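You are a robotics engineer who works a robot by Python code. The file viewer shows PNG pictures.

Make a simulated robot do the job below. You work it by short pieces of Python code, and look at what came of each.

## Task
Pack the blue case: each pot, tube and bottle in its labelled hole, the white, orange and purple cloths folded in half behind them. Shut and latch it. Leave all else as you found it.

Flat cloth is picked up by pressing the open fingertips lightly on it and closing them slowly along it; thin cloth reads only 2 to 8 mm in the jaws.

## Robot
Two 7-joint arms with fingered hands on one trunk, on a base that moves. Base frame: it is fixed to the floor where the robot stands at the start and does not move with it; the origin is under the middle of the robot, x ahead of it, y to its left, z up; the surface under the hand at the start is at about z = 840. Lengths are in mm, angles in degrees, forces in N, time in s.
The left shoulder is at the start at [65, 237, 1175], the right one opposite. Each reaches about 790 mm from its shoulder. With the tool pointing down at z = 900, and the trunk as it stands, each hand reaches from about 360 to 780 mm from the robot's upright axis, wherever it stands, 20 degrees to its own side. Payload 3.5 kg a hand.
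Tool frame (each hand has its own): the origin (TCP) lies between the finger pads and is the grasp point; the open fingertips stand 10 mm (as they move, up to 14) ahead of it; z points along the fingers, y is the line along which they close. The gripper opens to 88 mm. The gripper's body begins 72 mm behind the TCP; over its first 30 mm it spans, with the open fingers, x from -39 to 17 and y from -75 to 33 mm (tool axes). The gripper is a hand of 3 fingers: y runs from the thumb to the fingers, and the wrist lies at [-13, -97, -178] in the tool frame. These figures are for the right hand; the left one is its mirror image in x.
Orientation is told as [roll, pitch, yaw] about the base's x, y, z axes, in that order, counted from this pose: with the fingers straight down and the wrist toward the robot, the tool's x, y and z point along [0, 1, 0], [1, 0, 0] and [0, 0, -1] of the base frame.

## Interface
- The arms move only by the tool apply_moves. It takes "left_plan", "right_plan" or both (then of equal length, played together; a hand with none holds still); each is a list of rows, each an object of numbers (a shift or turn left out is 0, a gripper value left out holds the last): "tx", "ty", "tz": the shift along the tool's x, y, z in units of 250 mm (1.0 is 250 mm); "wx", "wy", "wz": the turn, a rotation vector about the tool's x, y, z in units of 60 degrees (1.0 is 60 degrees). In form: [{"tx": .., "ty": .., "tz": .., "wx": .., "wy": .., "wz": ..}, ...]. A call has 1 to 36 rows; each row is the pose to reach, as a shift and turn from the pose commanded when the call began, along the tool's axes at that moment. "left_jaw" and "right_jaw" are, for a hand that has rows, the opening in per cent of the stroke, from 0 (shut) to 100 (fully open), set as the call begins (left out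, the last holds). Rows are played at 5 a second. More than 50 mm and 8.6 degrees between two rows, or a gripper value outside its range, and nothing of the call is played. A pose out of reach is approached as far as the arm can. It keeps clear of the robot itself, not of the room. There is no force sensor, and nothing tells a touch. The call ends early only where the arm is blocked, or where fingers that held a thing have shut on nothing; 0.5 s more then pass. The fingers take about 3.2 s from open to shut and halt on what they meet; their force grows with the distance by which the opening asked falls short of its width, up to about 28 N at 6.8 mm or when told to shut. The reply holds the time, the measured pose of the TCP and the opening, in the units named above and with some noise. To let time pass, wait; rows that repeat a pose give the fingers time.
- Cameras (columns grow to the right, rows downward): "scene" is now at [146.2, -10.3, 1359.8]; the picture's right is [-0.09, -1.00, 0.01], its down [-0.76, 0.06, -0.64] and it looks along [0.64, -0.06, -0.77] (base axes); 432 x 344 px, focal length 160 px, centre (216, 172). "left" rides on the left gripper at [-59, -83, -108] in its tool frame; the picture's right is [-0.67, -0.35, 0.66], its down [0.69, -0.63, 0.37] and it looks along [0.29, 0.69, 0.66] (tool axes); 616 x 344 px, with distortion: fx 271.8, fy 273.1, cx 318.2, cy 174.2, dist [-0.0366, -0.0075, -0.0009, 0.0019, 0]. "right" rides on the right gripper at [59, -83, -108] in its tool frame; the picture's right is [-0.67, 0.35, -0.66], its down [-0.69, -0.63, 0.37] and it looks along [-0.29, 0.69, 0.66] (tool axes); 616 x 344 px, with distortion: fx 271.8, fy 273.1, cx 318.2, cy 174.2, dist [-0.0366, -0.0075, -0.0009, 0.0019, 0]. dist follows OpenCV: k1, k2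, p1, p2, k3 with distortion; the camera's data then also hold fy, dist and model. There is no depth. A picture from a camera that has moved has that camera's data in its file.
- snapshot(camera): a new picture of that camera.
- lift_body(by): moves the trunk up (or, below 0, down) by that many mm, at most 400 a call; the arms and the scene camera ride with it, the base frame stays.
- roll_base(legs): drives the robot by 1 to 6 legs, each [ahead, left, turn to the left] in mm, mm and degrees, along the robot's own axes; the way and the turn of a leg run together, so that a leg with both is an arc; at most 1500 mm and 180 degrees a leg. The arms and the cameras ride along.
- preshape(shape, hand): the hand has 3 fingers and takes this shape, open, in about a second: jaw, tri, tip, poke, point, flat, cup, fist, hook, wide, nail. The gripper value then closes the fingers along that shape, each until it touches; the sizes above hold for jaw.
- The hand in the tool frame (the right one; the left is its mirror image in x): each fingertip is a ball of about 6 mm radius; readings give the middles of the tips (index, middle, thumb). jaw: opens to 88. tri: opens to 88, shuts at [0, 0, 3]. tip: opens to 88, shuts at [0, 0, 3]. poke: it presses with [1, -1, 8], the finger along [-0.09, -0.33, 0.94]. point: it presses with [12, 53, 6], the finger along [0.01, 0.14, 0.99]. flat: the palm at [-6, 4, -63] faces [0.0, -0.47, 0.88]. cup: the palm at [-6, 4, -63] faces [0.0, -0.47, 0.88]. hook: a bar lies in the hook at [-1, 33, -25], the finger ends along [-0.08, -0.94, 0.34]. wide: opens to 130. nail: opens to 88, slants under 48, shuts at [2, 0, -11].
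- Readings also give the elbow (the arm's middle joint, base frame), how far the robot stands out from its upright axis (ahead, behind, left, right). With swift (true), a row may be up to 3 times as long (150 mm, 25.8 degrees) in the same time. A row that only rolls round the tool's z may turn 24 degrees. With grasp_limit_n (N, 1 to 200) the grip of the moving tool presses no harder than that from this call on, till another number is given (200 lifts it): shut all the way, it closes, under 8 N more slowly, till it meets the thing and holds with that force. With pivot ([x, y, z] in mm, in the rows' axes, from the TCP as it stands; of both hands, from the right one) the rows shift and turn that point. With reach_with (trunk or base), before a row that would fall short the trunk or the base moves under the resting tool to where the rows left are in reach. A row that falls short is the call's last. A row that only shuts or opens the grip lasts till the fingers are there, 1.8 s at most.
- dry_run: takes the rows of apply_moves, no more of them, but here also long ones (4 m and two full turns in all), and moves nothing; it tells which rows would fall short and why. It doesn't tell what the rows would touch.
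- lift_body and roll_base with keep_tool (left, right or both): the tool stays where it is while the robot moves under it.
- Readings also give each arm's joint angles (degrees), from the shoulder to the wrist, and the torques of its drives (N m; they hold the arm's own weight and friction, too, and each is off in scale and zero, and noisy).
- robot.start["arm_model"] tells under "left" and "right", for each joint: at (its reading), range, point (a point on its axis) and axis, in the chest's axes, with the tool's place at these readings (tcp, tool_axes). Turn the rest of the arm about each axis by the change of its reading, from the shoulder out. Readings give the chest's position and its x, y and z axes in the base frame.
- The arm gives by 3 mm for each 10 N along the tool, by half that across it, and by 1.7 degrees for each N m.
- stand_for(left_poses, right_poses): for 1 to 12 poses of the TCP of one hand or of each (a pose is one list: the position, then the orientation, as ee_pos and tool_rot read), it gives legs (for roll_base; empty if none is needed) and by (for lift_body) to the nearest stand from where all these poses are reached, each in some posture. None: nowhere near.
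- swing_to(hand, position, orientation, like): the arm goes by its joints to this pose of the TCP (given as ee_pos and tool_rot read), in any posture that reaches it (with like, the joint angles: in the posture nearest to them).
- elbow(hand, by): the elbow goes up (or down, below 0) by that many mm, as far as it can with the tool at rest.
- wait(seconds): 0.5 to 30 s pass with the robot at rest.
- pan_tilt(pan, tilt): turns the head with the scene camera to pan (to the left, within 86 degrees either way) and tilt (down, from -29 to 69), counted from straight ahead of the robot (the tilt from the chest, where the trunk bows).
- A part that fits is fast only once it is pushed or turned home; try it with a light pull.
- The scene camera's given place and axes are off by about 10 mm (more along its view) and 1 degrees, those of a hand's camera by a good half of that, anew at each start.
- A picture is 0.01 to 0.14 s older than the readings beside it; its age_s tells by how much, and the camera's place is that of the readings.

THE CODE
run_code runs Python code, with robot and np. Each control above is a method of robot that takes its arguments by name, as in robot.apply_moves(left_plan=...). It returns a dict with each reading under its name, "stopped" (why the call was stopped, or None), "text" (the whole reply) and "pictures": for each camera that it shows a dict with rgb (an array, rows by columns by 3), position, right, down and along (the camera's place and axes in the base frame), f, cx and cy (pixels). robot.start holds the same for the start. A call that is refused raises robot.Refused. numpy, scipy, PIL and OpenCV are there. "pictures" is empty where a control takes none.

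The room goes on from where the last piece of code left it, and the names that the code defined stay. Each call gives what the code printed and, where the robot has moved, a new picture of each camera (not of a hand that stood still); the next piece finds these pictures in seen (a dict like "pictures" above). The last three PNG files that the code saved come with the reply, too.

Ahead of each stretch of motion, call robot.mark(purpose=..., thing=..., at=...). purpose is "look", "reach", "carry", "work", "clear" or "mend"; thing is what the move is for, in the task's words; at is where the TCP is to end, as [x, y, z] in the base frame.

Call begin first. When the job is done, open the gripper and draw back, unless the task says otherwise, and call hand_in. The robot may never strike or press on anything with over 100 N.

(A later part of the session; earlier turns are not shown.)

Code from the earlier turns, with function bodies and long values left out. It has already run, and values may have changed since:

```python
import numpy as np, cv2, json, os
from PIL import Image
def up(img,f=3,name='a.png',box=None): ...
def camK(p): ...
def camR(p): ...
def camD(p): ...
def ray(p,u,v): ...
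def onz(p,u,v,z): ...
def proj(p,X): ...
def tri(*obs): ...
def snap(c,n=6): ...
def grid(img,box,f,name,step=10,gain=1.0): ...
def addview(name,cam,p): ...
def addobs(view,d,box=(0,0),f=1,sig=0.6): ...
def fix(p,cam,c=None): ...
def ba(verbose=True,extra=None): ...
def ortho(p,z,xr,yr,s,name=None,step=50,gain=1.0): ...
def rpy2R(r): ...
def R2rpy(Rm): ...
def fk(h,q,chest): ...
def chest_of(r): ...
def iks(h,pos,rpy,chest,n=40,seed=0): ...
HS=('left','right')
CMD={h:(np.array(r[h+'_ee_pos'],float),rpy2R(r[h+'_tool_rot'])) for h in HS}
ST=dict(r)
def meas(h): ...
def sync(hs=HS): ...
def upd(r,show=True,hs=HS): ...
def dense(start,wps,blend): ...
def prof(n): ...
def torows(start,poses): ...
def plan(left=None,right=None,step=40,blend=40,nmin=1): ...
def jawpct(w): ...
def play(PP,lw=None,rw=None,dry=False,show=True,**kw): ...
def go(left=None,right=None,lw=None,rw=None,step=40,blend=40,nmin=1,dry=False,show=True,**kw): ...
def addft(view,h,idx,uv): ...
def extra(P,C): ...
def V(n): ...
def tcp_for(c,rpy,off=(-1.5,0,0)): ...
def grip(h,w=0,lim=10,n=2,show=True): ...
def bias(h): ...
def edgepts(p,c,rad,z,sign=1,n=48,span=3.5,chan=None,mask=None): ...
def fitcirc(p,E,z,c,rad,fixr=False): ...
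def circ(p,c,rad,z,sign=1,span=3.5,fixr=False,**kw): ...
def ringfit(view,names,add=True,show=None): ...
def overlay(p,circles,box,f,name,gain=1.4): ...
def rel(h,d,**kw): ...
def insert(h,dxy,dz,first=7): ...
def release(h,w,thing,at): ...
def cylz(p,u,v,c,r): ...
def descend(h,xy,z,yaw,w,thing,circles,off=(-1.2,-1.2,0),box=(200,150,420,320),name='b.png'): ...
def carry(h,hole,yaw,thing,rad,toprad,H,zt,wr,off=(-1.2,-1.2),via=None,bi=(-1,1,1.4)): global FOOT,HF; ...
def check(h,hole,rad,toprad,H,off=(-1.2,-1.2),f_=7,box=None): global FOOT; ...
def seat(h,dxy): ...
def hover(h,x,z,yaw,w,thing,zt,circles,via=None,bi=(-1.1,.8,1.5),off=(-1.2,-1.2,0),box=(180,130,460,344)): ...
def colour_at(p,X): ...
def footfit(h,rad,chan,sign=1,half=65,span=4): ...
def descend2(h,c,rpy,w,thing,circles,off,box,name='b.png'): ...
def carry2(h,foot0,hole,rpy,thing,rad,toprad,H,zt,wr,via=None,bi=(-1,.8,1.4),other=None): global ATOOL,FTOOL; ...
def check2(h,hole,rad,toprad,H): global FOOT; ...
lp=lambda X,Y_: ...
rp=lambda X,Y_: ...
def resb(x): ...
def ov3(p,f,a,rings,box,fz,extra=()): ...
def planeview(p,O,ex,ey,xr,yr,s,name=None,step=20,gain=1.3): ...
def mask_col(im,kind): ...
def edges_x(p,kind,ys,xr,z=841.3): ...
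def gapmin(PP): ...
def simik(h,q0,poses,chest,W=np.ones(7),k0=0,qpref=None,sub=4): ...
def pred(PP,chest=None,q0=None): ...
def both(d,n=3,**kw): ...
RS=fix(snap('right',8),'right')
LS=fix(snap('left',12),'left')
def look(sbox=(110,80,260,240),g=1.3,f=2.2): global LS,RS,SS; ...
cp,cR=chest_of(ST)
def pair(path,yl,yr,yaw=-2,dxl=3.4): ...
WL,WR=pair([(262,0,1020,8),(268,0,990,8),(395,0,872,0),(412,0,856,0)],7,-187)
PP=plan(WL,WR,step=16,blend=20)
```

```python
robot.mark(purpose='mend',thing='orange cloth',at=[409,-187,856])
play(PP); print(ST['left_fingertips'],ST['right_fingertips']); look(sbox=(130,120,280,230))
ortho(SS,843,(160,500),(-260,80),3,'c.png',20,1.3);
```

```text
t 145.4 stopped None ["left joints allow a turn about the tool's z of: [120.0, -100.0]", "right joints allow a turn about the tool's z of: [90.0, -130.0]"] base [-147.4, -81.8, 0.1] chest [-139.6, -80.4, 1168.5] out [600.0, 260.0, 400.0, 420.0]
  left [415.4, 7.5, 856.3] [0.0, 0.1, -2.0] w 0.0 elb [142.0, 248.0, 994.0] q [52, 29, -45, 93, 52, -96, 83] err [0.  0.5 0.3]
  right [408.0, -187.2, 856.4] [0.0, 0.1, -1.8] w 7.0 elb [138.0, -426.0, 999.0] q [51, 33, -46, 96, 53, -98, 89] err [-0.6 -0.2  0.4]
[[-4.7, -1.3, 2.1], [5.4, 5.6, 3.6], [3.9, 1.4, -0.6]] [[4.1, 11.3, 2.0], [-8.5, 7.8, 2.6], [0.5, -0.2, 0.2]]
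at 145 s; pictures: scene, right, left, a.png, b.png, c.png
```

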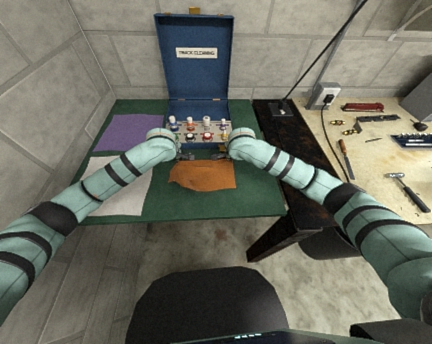

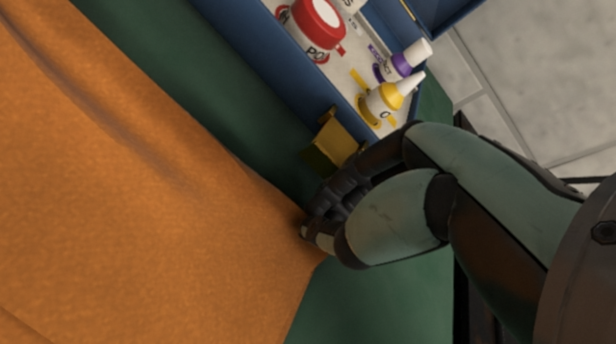

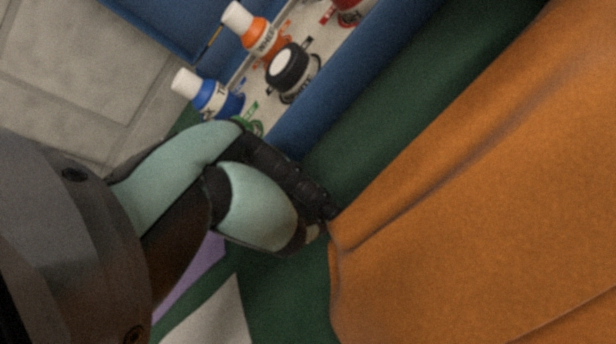

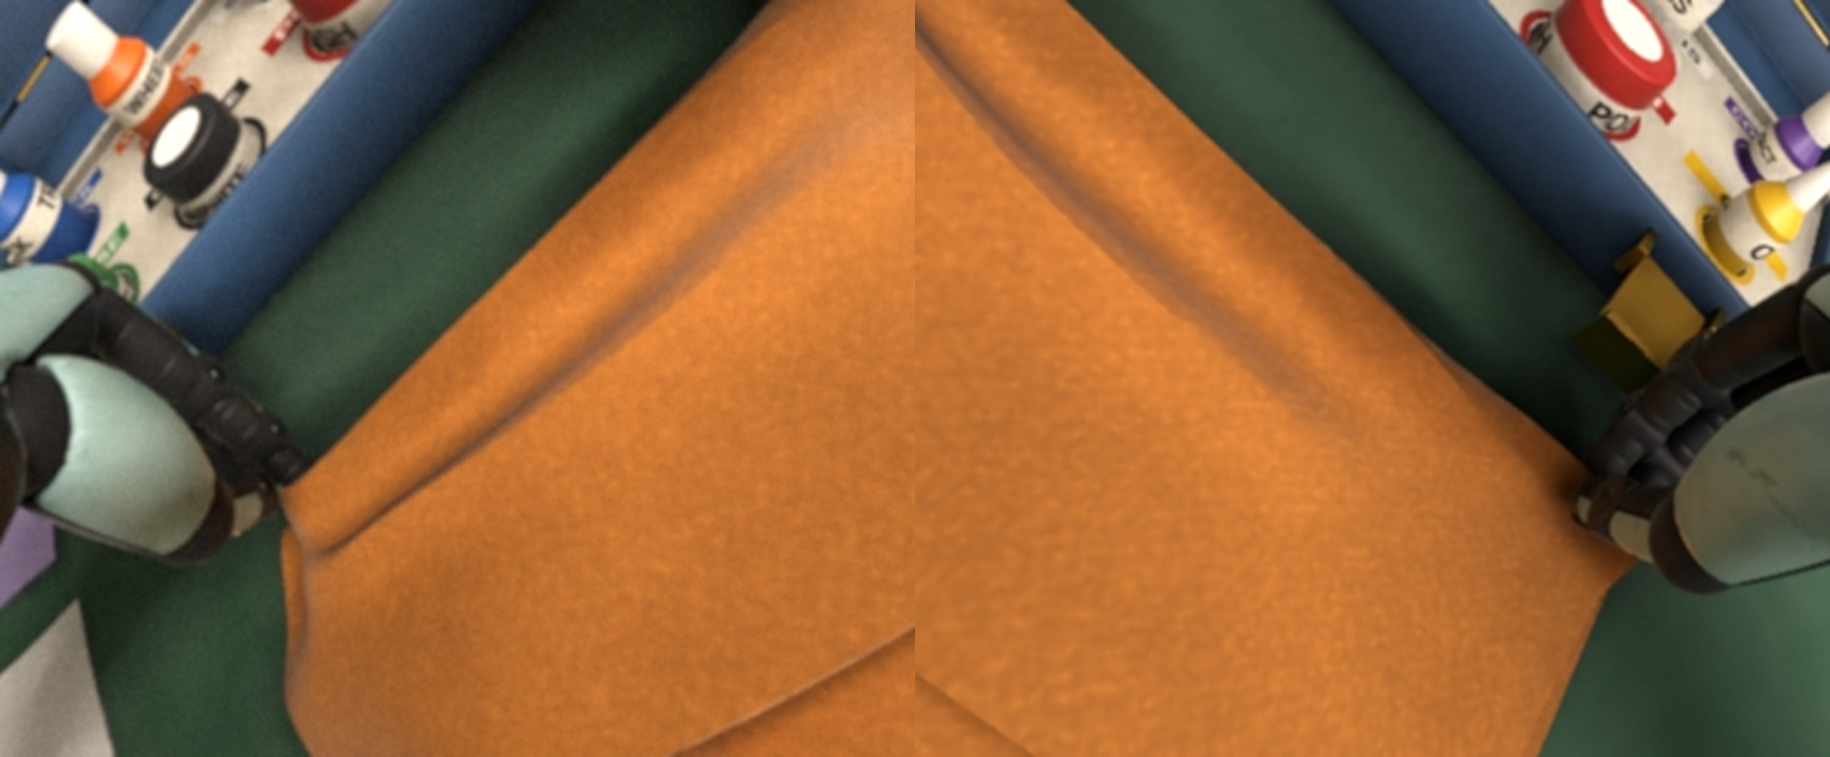

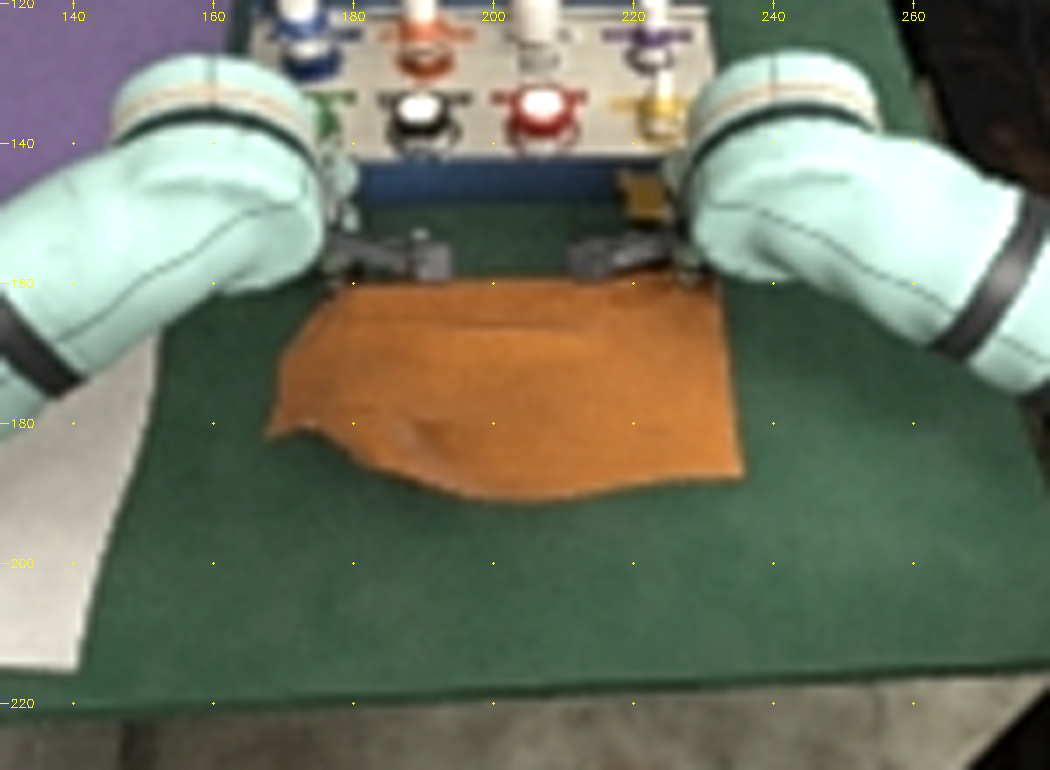

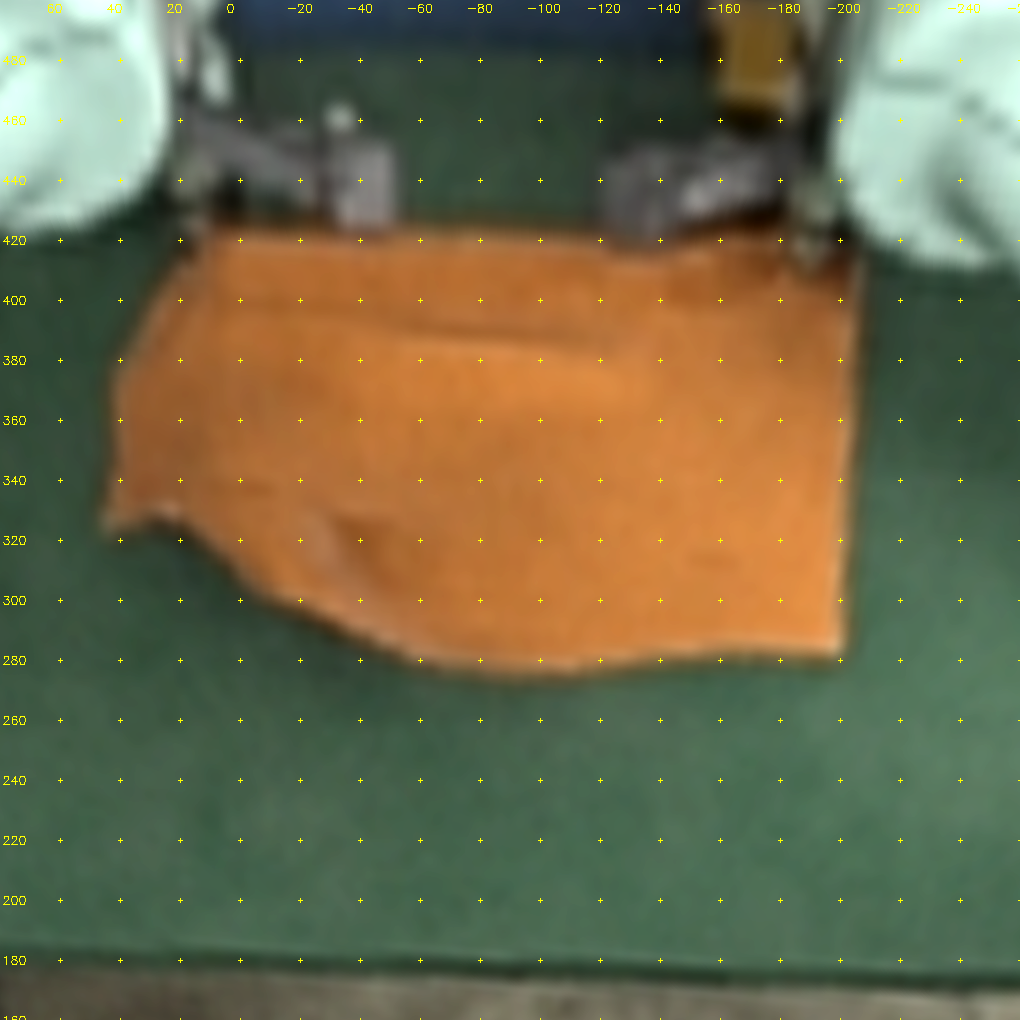

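```python
robot.mark(purpose='clear',thing='orange cloth',at=[310,-185,910])
both([0,0,0],1,lw=36,rw=36,show=False); print(ST['left_grip_width'],ST['right_grip_width'])
WL=[[417,7,895],[325,25,915,0,0,-2]]; WR=[[410,-187,895],[305,-185,915,0,0,-2]]
PP=plan(WL,WR,step=25,blend=25); pred(PP); play(PP)
look(sbox=(130,120,280,230))
def mosaic(z,xr,yr,s,name,g=1.4,views=None):
    ims=[]
    for p in (views or [LS,RS]):
        ortho(p,z,xr,yr,s,'t.png',20,g); ims.append(np.array(Image.open('t.png')))
    os.remove('t.png'); Image.fromarray(np.hstack(ims)).save(name)
mosaic(844,(240,450),(-230,70),3,'c.png')
```

```text
37.6 36.2
 pred left elbow ymax 286 ymin 248 zmin 990 end [117. 286. 990.] [  47.   35.  -41.  119.   66. -121.  101.] maxerr 0.0
 pred right elbow ymax -422 ymin -448 zmin 995 end [ 117. -448.  995.] [  47.   36.  -44.  123.   69. -127.  112.] maxerr 0.0
t 150.2 stopped None ["left joints allow a turn about the tool's z of: [180.0, -20.0]", "right joints allow a turn about the tool's z of: [20.0, -190.0]"] base [-147.4, -81.8, 0.1] chest [-140.0, -80.3, 1168.5] out [530.0, 260.0, 440.0, 440.0]
  left [324.9, 25.8, 914.4] [0.0, 0.1, -2.0] w 37.8 elb [117.0, 285.0, 987.0] q [46, 35, -40, 120, 66, -122, 101] err [-0.1  0.8 -0.6]
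  right [305.8, -184.1, 914.9] [0.0, 0.1, -1.8] w 36.2 elb [119.0, -447.0, 990.0] q [47, 36, -43, 124, 69, -129, 112] err [ 0.8  0.9 -0.1]
at 150 s; pictures: scene, right, left, a.png, b.png, c.png
```

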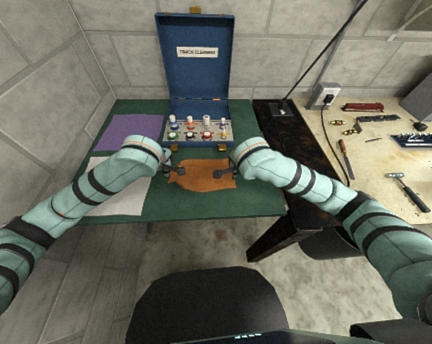

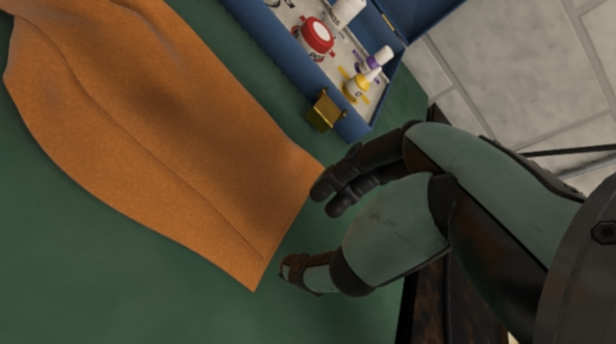

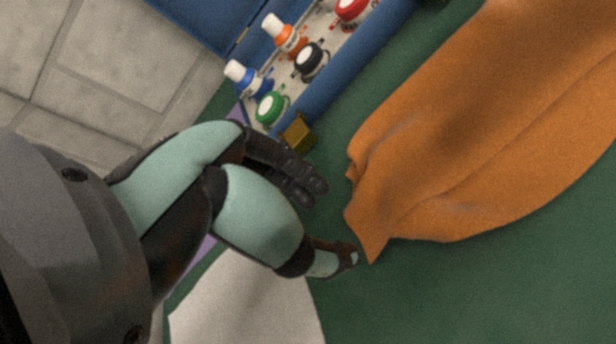

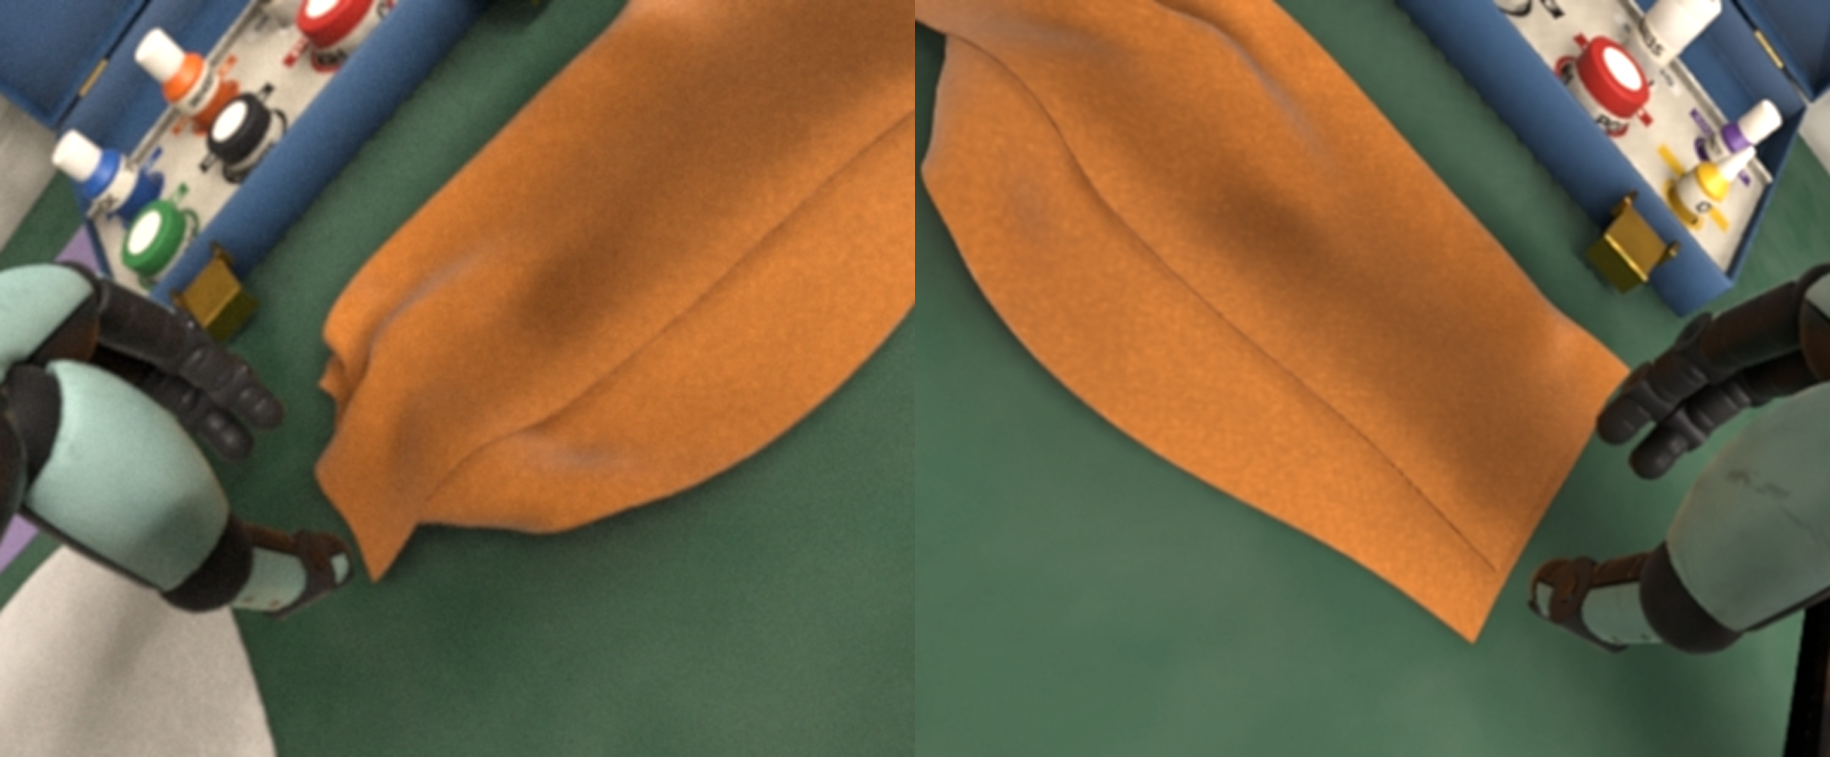

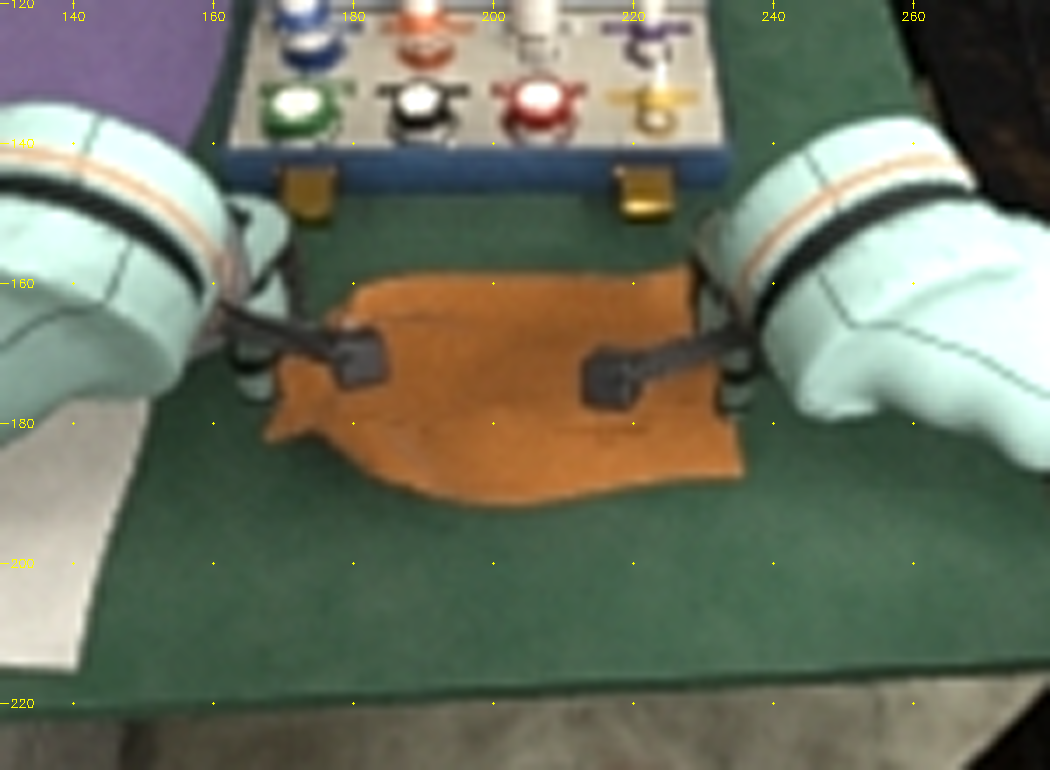

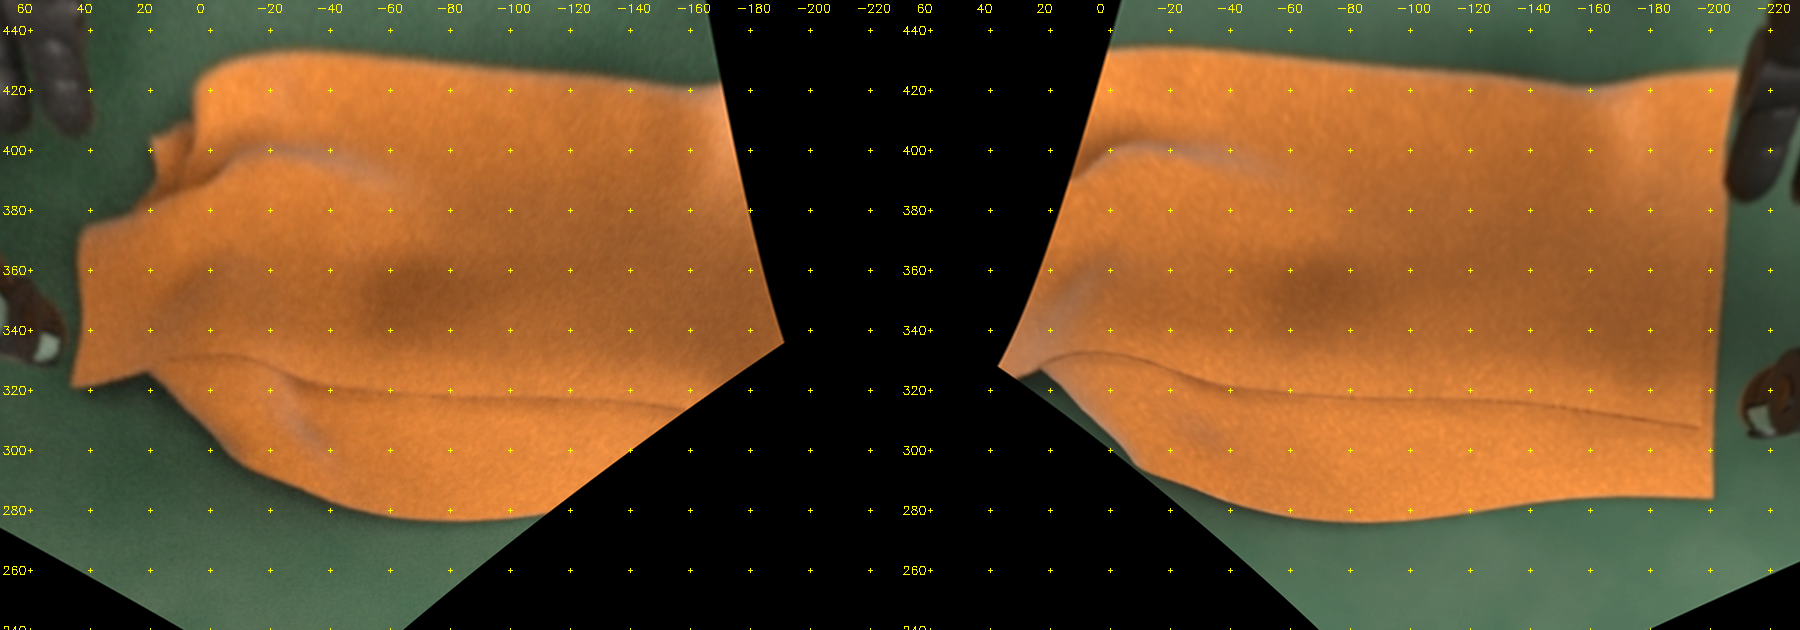

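```python
def touch(TL,TR,w,zl=849.2,zr=849.4,thing='',purpose='reach',via=None):
    """TL,TR = x,y,roll,pitch,yaw"""
    W={}
    for h,T,z in(('left',TL,zl),('right',TR,zr)):
        if T is not None: W[h]=(via or {}).get(h,[])+[[T[0],T[1],z+30,*T[2:]],[T[0],T[1],z+9,*T[2:]]]
    PP=plan(W.get('left'),W.get('right'),step=32,blend=25)
    for h in PP:
        p,Rm=PP[h][-1]; PP[h]+=[(p-[0,0,5],Rm),(p-[0,0,9],Rm)]
    pred(PP)
    if len(PP)==2: print('gap',gapmin(PP).min())
    T=TR if TR is not None else TL
    robot.mark(purpose=purpose,thing=thing,at=[float(T[0]),float(T[1]),850.])
    play(PP,**{h[0]+'w':w for h in PP}); print(ST['left_fingertips'],ST['right_fingertips'])
touch([349,29,0,-1.3,0],[334,-186,0,-1.0,-2],30,849.0,850.2,'orange cloth','mend')
look(sbox=(130,120,280,230))
```

```text
pred left elbow ymax 285 ymin 284 zmin 969 end [101. 285. 969.] [  42.   34.  -45.  110.   50. -105.   93.] maxerr 0.0
 pred right elbow ymax -445 ymin -446 zmin 975 end [ 104. -446.  975.] [  43.   35.  -48.  113.   52. -109.  100.] maxerr 0.0
gap 46.0
t 151.7 stopped None ["left joints allow a turn about the tool's z of: [300.0, -70.0]", "right joints allow a turn about the tool's z of: [60.0, -300.0]"] base [-147.4, -81.8, 0.1] chest [-141.4, -80.3, 1168.7] out [550.0, 260.0, 440.0, 440.0]
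  left [348.3, 29.4, 851.0] [-0.1, -1.3, 0.0] w 29.6 elb [101.0, 283.0, 970.0] q [42, 34, -45, 111, 50, -105, 93] err [-0.7  0.4  2. ]
  right [333.7, -185.1, 851.7] [-0.1, -1.2, -1.8] w 30.0 elb [105.0, -446.0, 975.0] q [43, 35, -48, 113, 52, -109, 100] err [-0.3  0.9  1.5]
[[-5.1, 20.5, 3.7], [8.6, 20.6, 2.1], [-0.7, -21.2, 1.6]] [[5.4, 21.0, 3.8], [-9.9, 21.0, 2.7], [-0.4, -21.2, 2.2]]
at 152 s; pictures: scene, right, left, a.png, b.png
```

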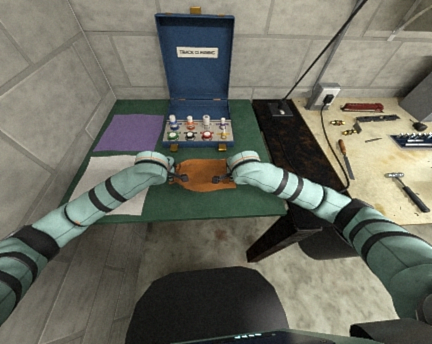

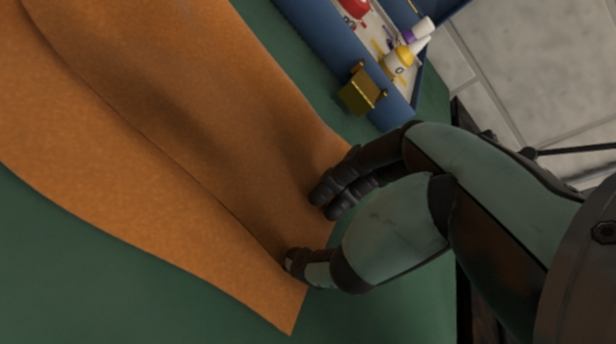

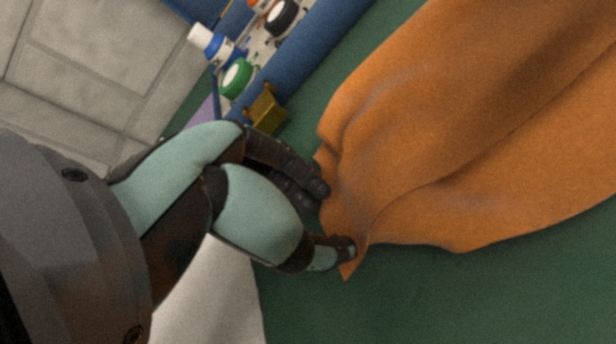

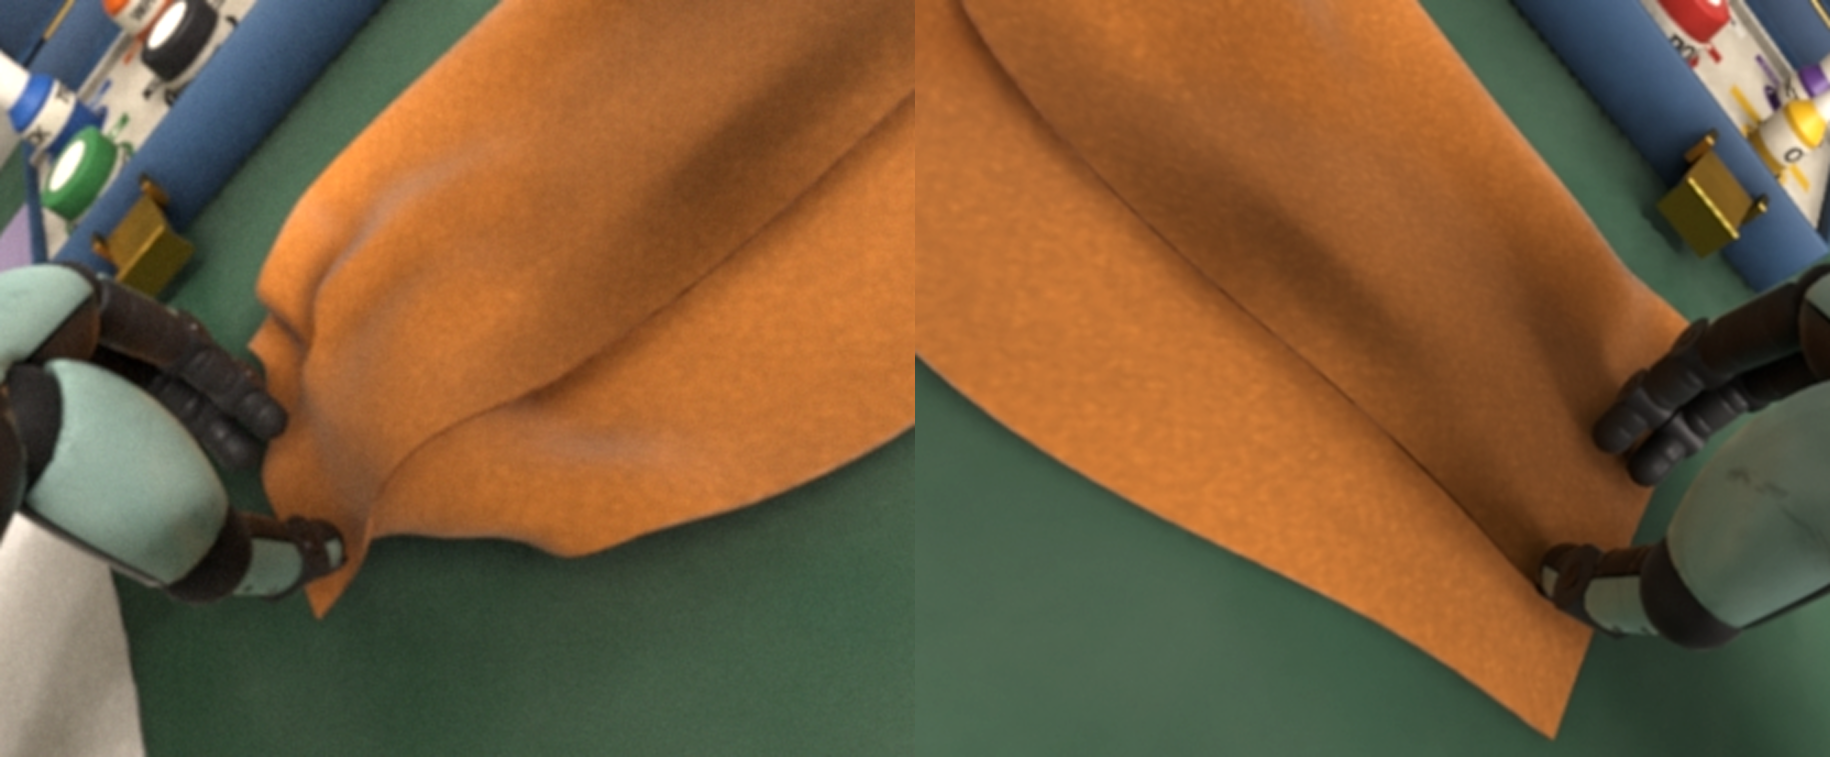

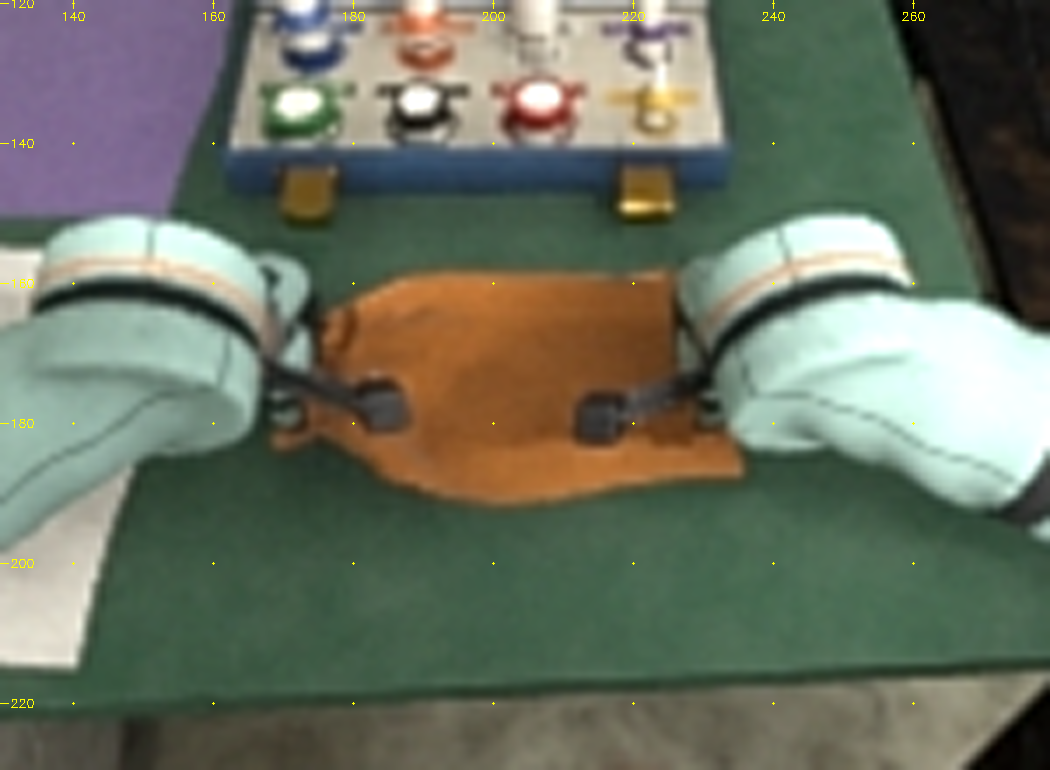

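```python
robot.mark(purpose='mend',thing='orange cloth',at=[334,-186,885])
both({'left':[0,0,0.3],'right':[0,0,0.4]},1,lw=0,rw=0,grasp_limit_n=7); print(ST['left_fingertips'],ST['right_fingertips'])
look(sbox=(130,120,280,230)); os.replace('a.png','c.png')
both([0,0,32],5); print(ST['left_fingertips'],ST['right_fingertips']); look(sbox=(130,120,280,230))
```

```text
t 154.1 stopped None ["left joints allow a turn about the tool's z of: [300.0, -70.0]", "right joints allow a turn about the tool's z of: [60.0, -300.0]"] base [-147.4, -81.8, 0.1] chest [-140.6, -80.2, 1168.4] out [540.0, 260.0, 440.0, 440.0]
  left [348.9, 29.5, 849.5] [0.0, -1.4, 0.0] w 3.0 elb [100.0, 284.0, 969.0] q [42, 34, -45, 111, 50, -105, 93] err [-0.1  0.5  0.2]
  right [333.9, -185.4, 851.5] [-0.1, -1.0, -1.8] w 0.0 elb [105.0, -447.0, 975.0] q [43, 35, -48, 113, 52, -109, 100] err [-0.1  0.6  0.9]
[[-4.7, 12.0, 2.3], [8.9, 0.5, 3.7], [-2.5, 1.5, 0.0]] [[5.2, -1.7, 2.5], [-9.5, -1.9, 2.2], [-0.3, -13.1, 2.3]]
t 155.0 stopped stopped in row 3 (left hand): the held thing left the tool; the commanded pose is now the measured one ["left joints allow a turn about the tool's z of: [300.0, -70.0]", "right joints allow a turn about the tool's z of: [60.0, -310.0]", 'stopped in row 3 (left hand): the held thing left the tool; the commanded pose is now the measured one'] base [-147.4, -81.8, 0.1] chest [-140.2, -80.3, 1168.3] out [530.0, 260.0, 440.0, 440.0]
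  left [349.0, 29.0, 863.9] [0.0, -1.3, 0.0] w 0.0 elb [107.0, 284.0, 975.0] q [44, 34, -44, 112, 53, -108, 94] err [  0.    0.  -17.4]
  right [333.4, -185.4, 865.6] [-0.1, -1.1, -1.8] w 0.0 elb [110.0, -448.0, 980.0] q [45, 36, -47, 115, 55, -112, 102] err [ -0.6   0.6 -17. ]
!!! STOPPED stopped in row 3 (left hand): the held thing left the tool; the commanded pose is now the measured one
[[-6.2, 8.2, 4.5], [8.6, -1.3, 3.1], [-0.9, -1.2, 3.1]] [[4.1, 0.5, 1.5], [-8.1, -2.6, 3.1], [0.6, -12.1, 2.3]]
at 156 s; pictures: scene, right, left, c.png, a.png, b.png
```

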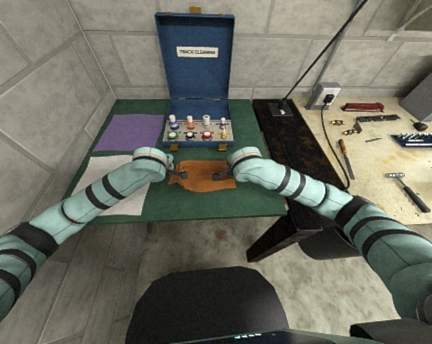

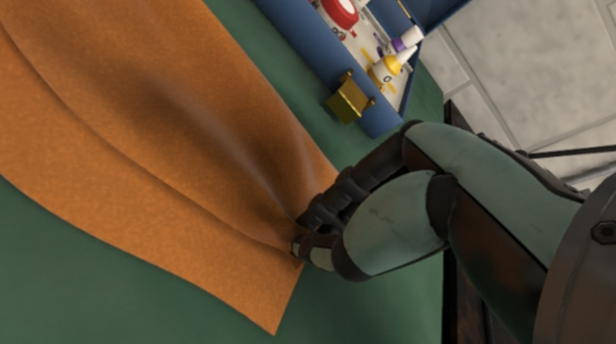

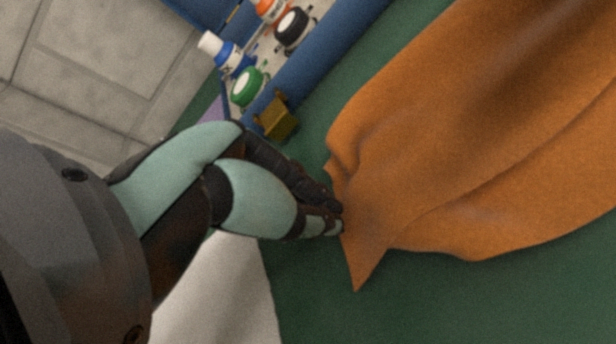

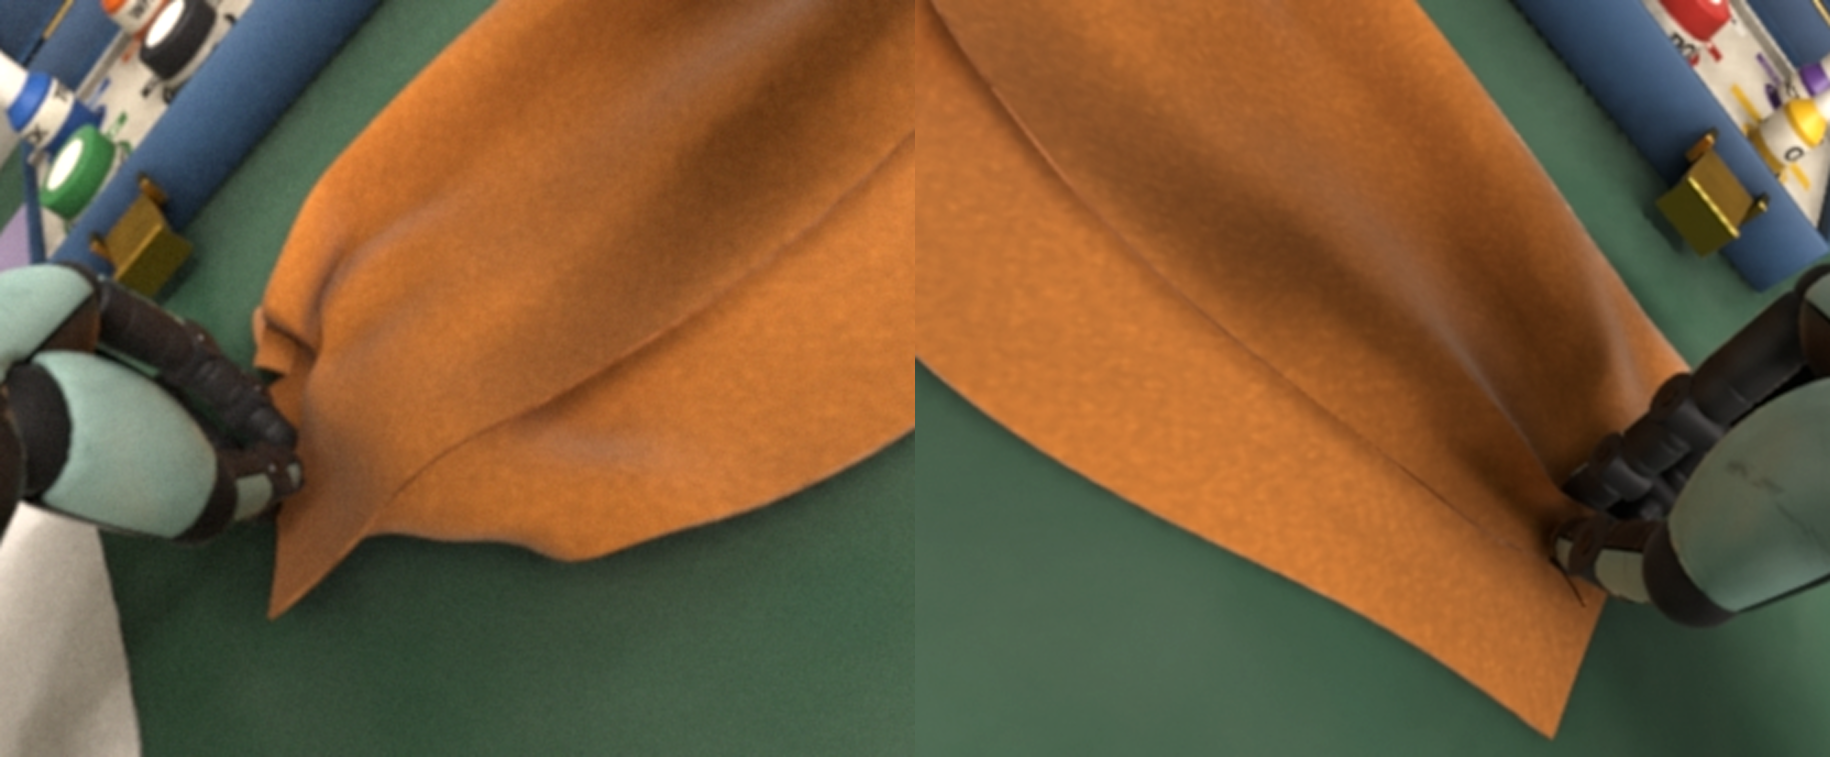

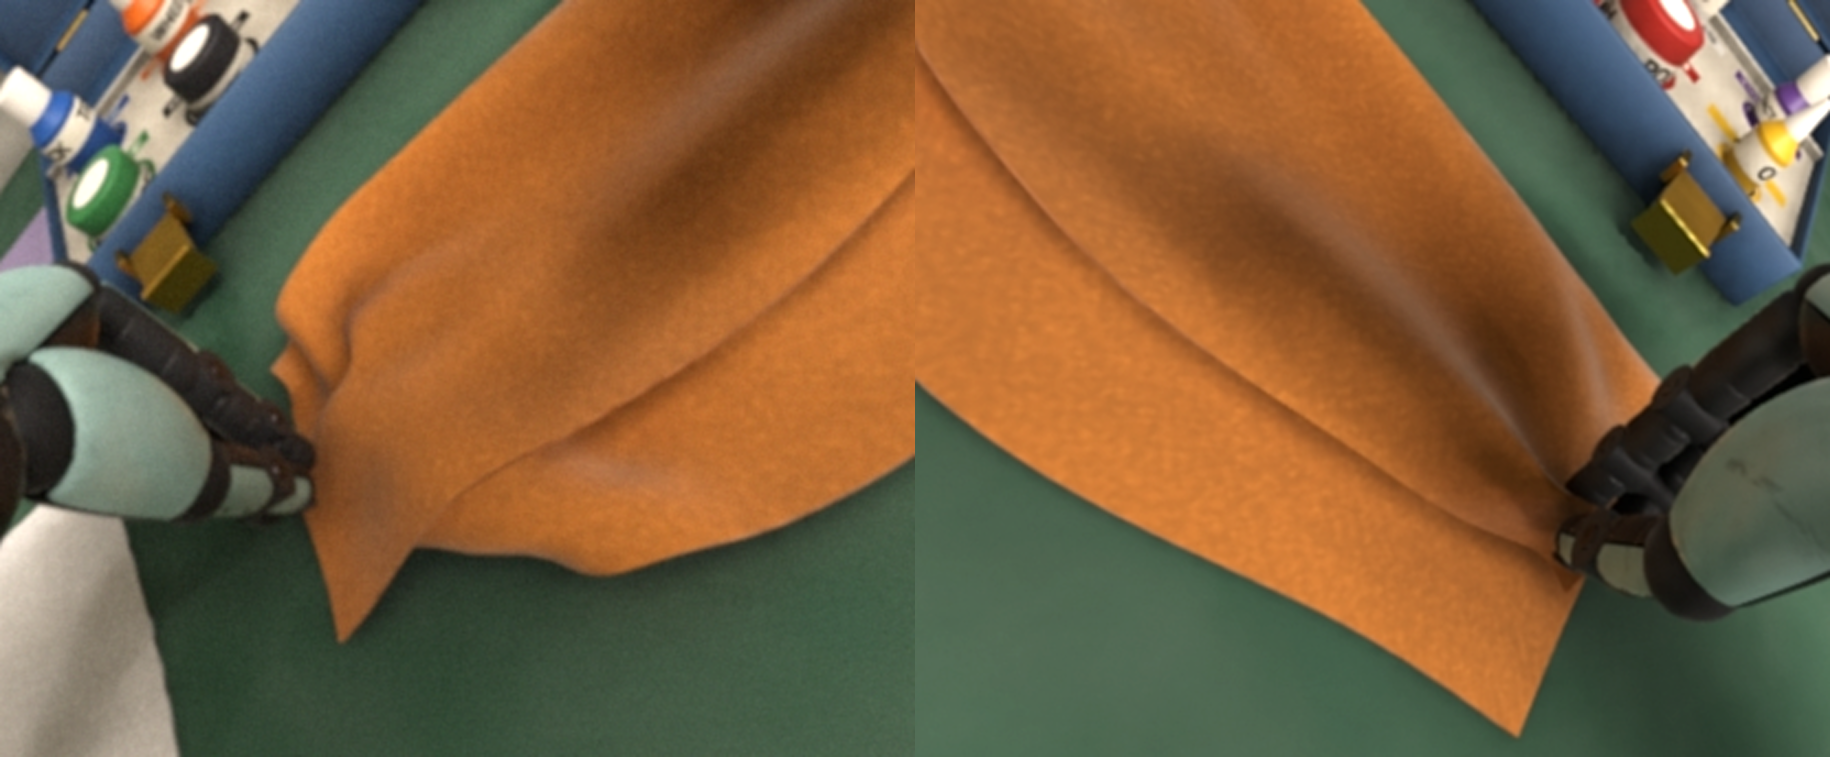

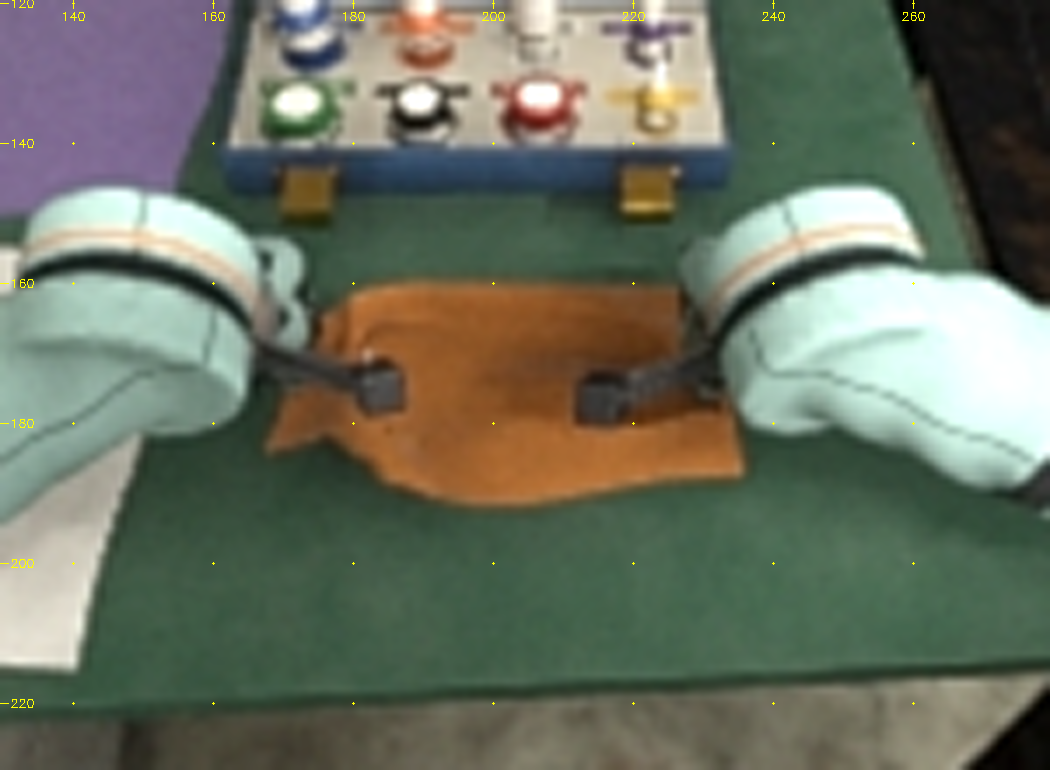

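```python
LS=fix(snap('left',8),'left'); ortho(LS,843,(270,430),(-60,80),6,'a.png',10,1.7);
```

```text
at 158 s; pictures: a.png
```

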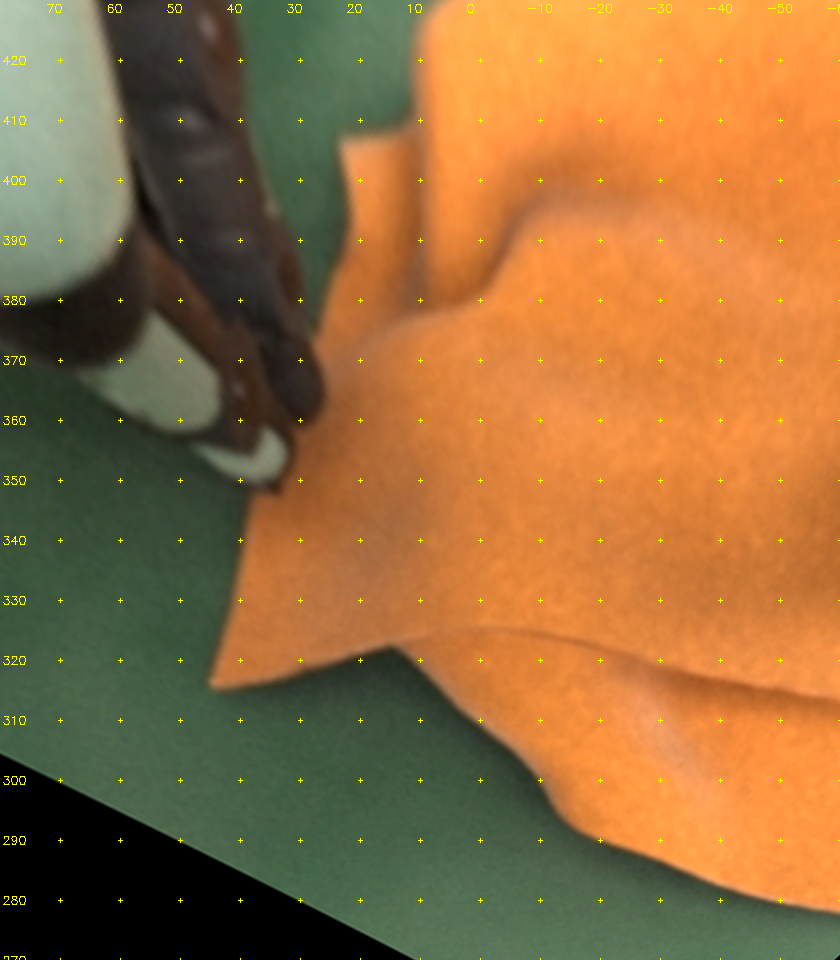

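```python
robot.mark(purpose='mend',thing='orange cloth',at=[343.5,26,850])
go(left=[[343.5,26,862,0,-5,-12]],lw=28,nmin=5,step=12); print(ST['left_fingertips'])
b0=bias('left'); rel('left',[0,0,849.6-meas('left')[0][2]],nmin=3); print(bias('left')-b0,ST['left_fingertips'])
LS=fix(snap('left',4),'left'); grid(LS['rgb'],(260,150,440,310),6,'a.png',20,1.8)
```

```text
t 160.0 stopped None ["left joints allow a turn about the tool's z of: [290.0, -80.0]"] base [-147.4, -81.8, 0.1] chest [-139.9, -80.0, 1168.3] out [540.0, 260.0, 460.0, 440.0]
  left [343.8, 26.3, 862.1] [-0.1, -5.0, -12.0] w 29.2 elb [96.0, 309.0, 983.0] q [42, 40, -46, 115, 48, -93, 81] err [0.3 0.3 0.1]
[[-4.5, 18.9, 2.5], [8.3, 19.4, 3.1], [0.5, -21.3, 2.5]]
t 160.9 stopped None ["left joints allow a turn about the tool's z of: [290.0, -80.0]"] base [-147.4, -81.8, 0.1] chest [-141.0, -80.3, 1168.4] out [540.0, 260.0, 460.0, 440.0]
  left [343.3, 25.7, 851.8] [-0.2, -4.9, -11.9] w 29.6 elb [93.0, 308.0, 979.0] q [41, 39, -47, 114, 47, -91, 80] err [-0.2 -0.3  2.3]
[-0.5 -0.6  2.2] [[-4.5, 18.9, 2.5], [8.3, 19.4, 3.1], [0.5, -21.3, 2.5]]
at 161 s; pictures: scene, left, a.png
```

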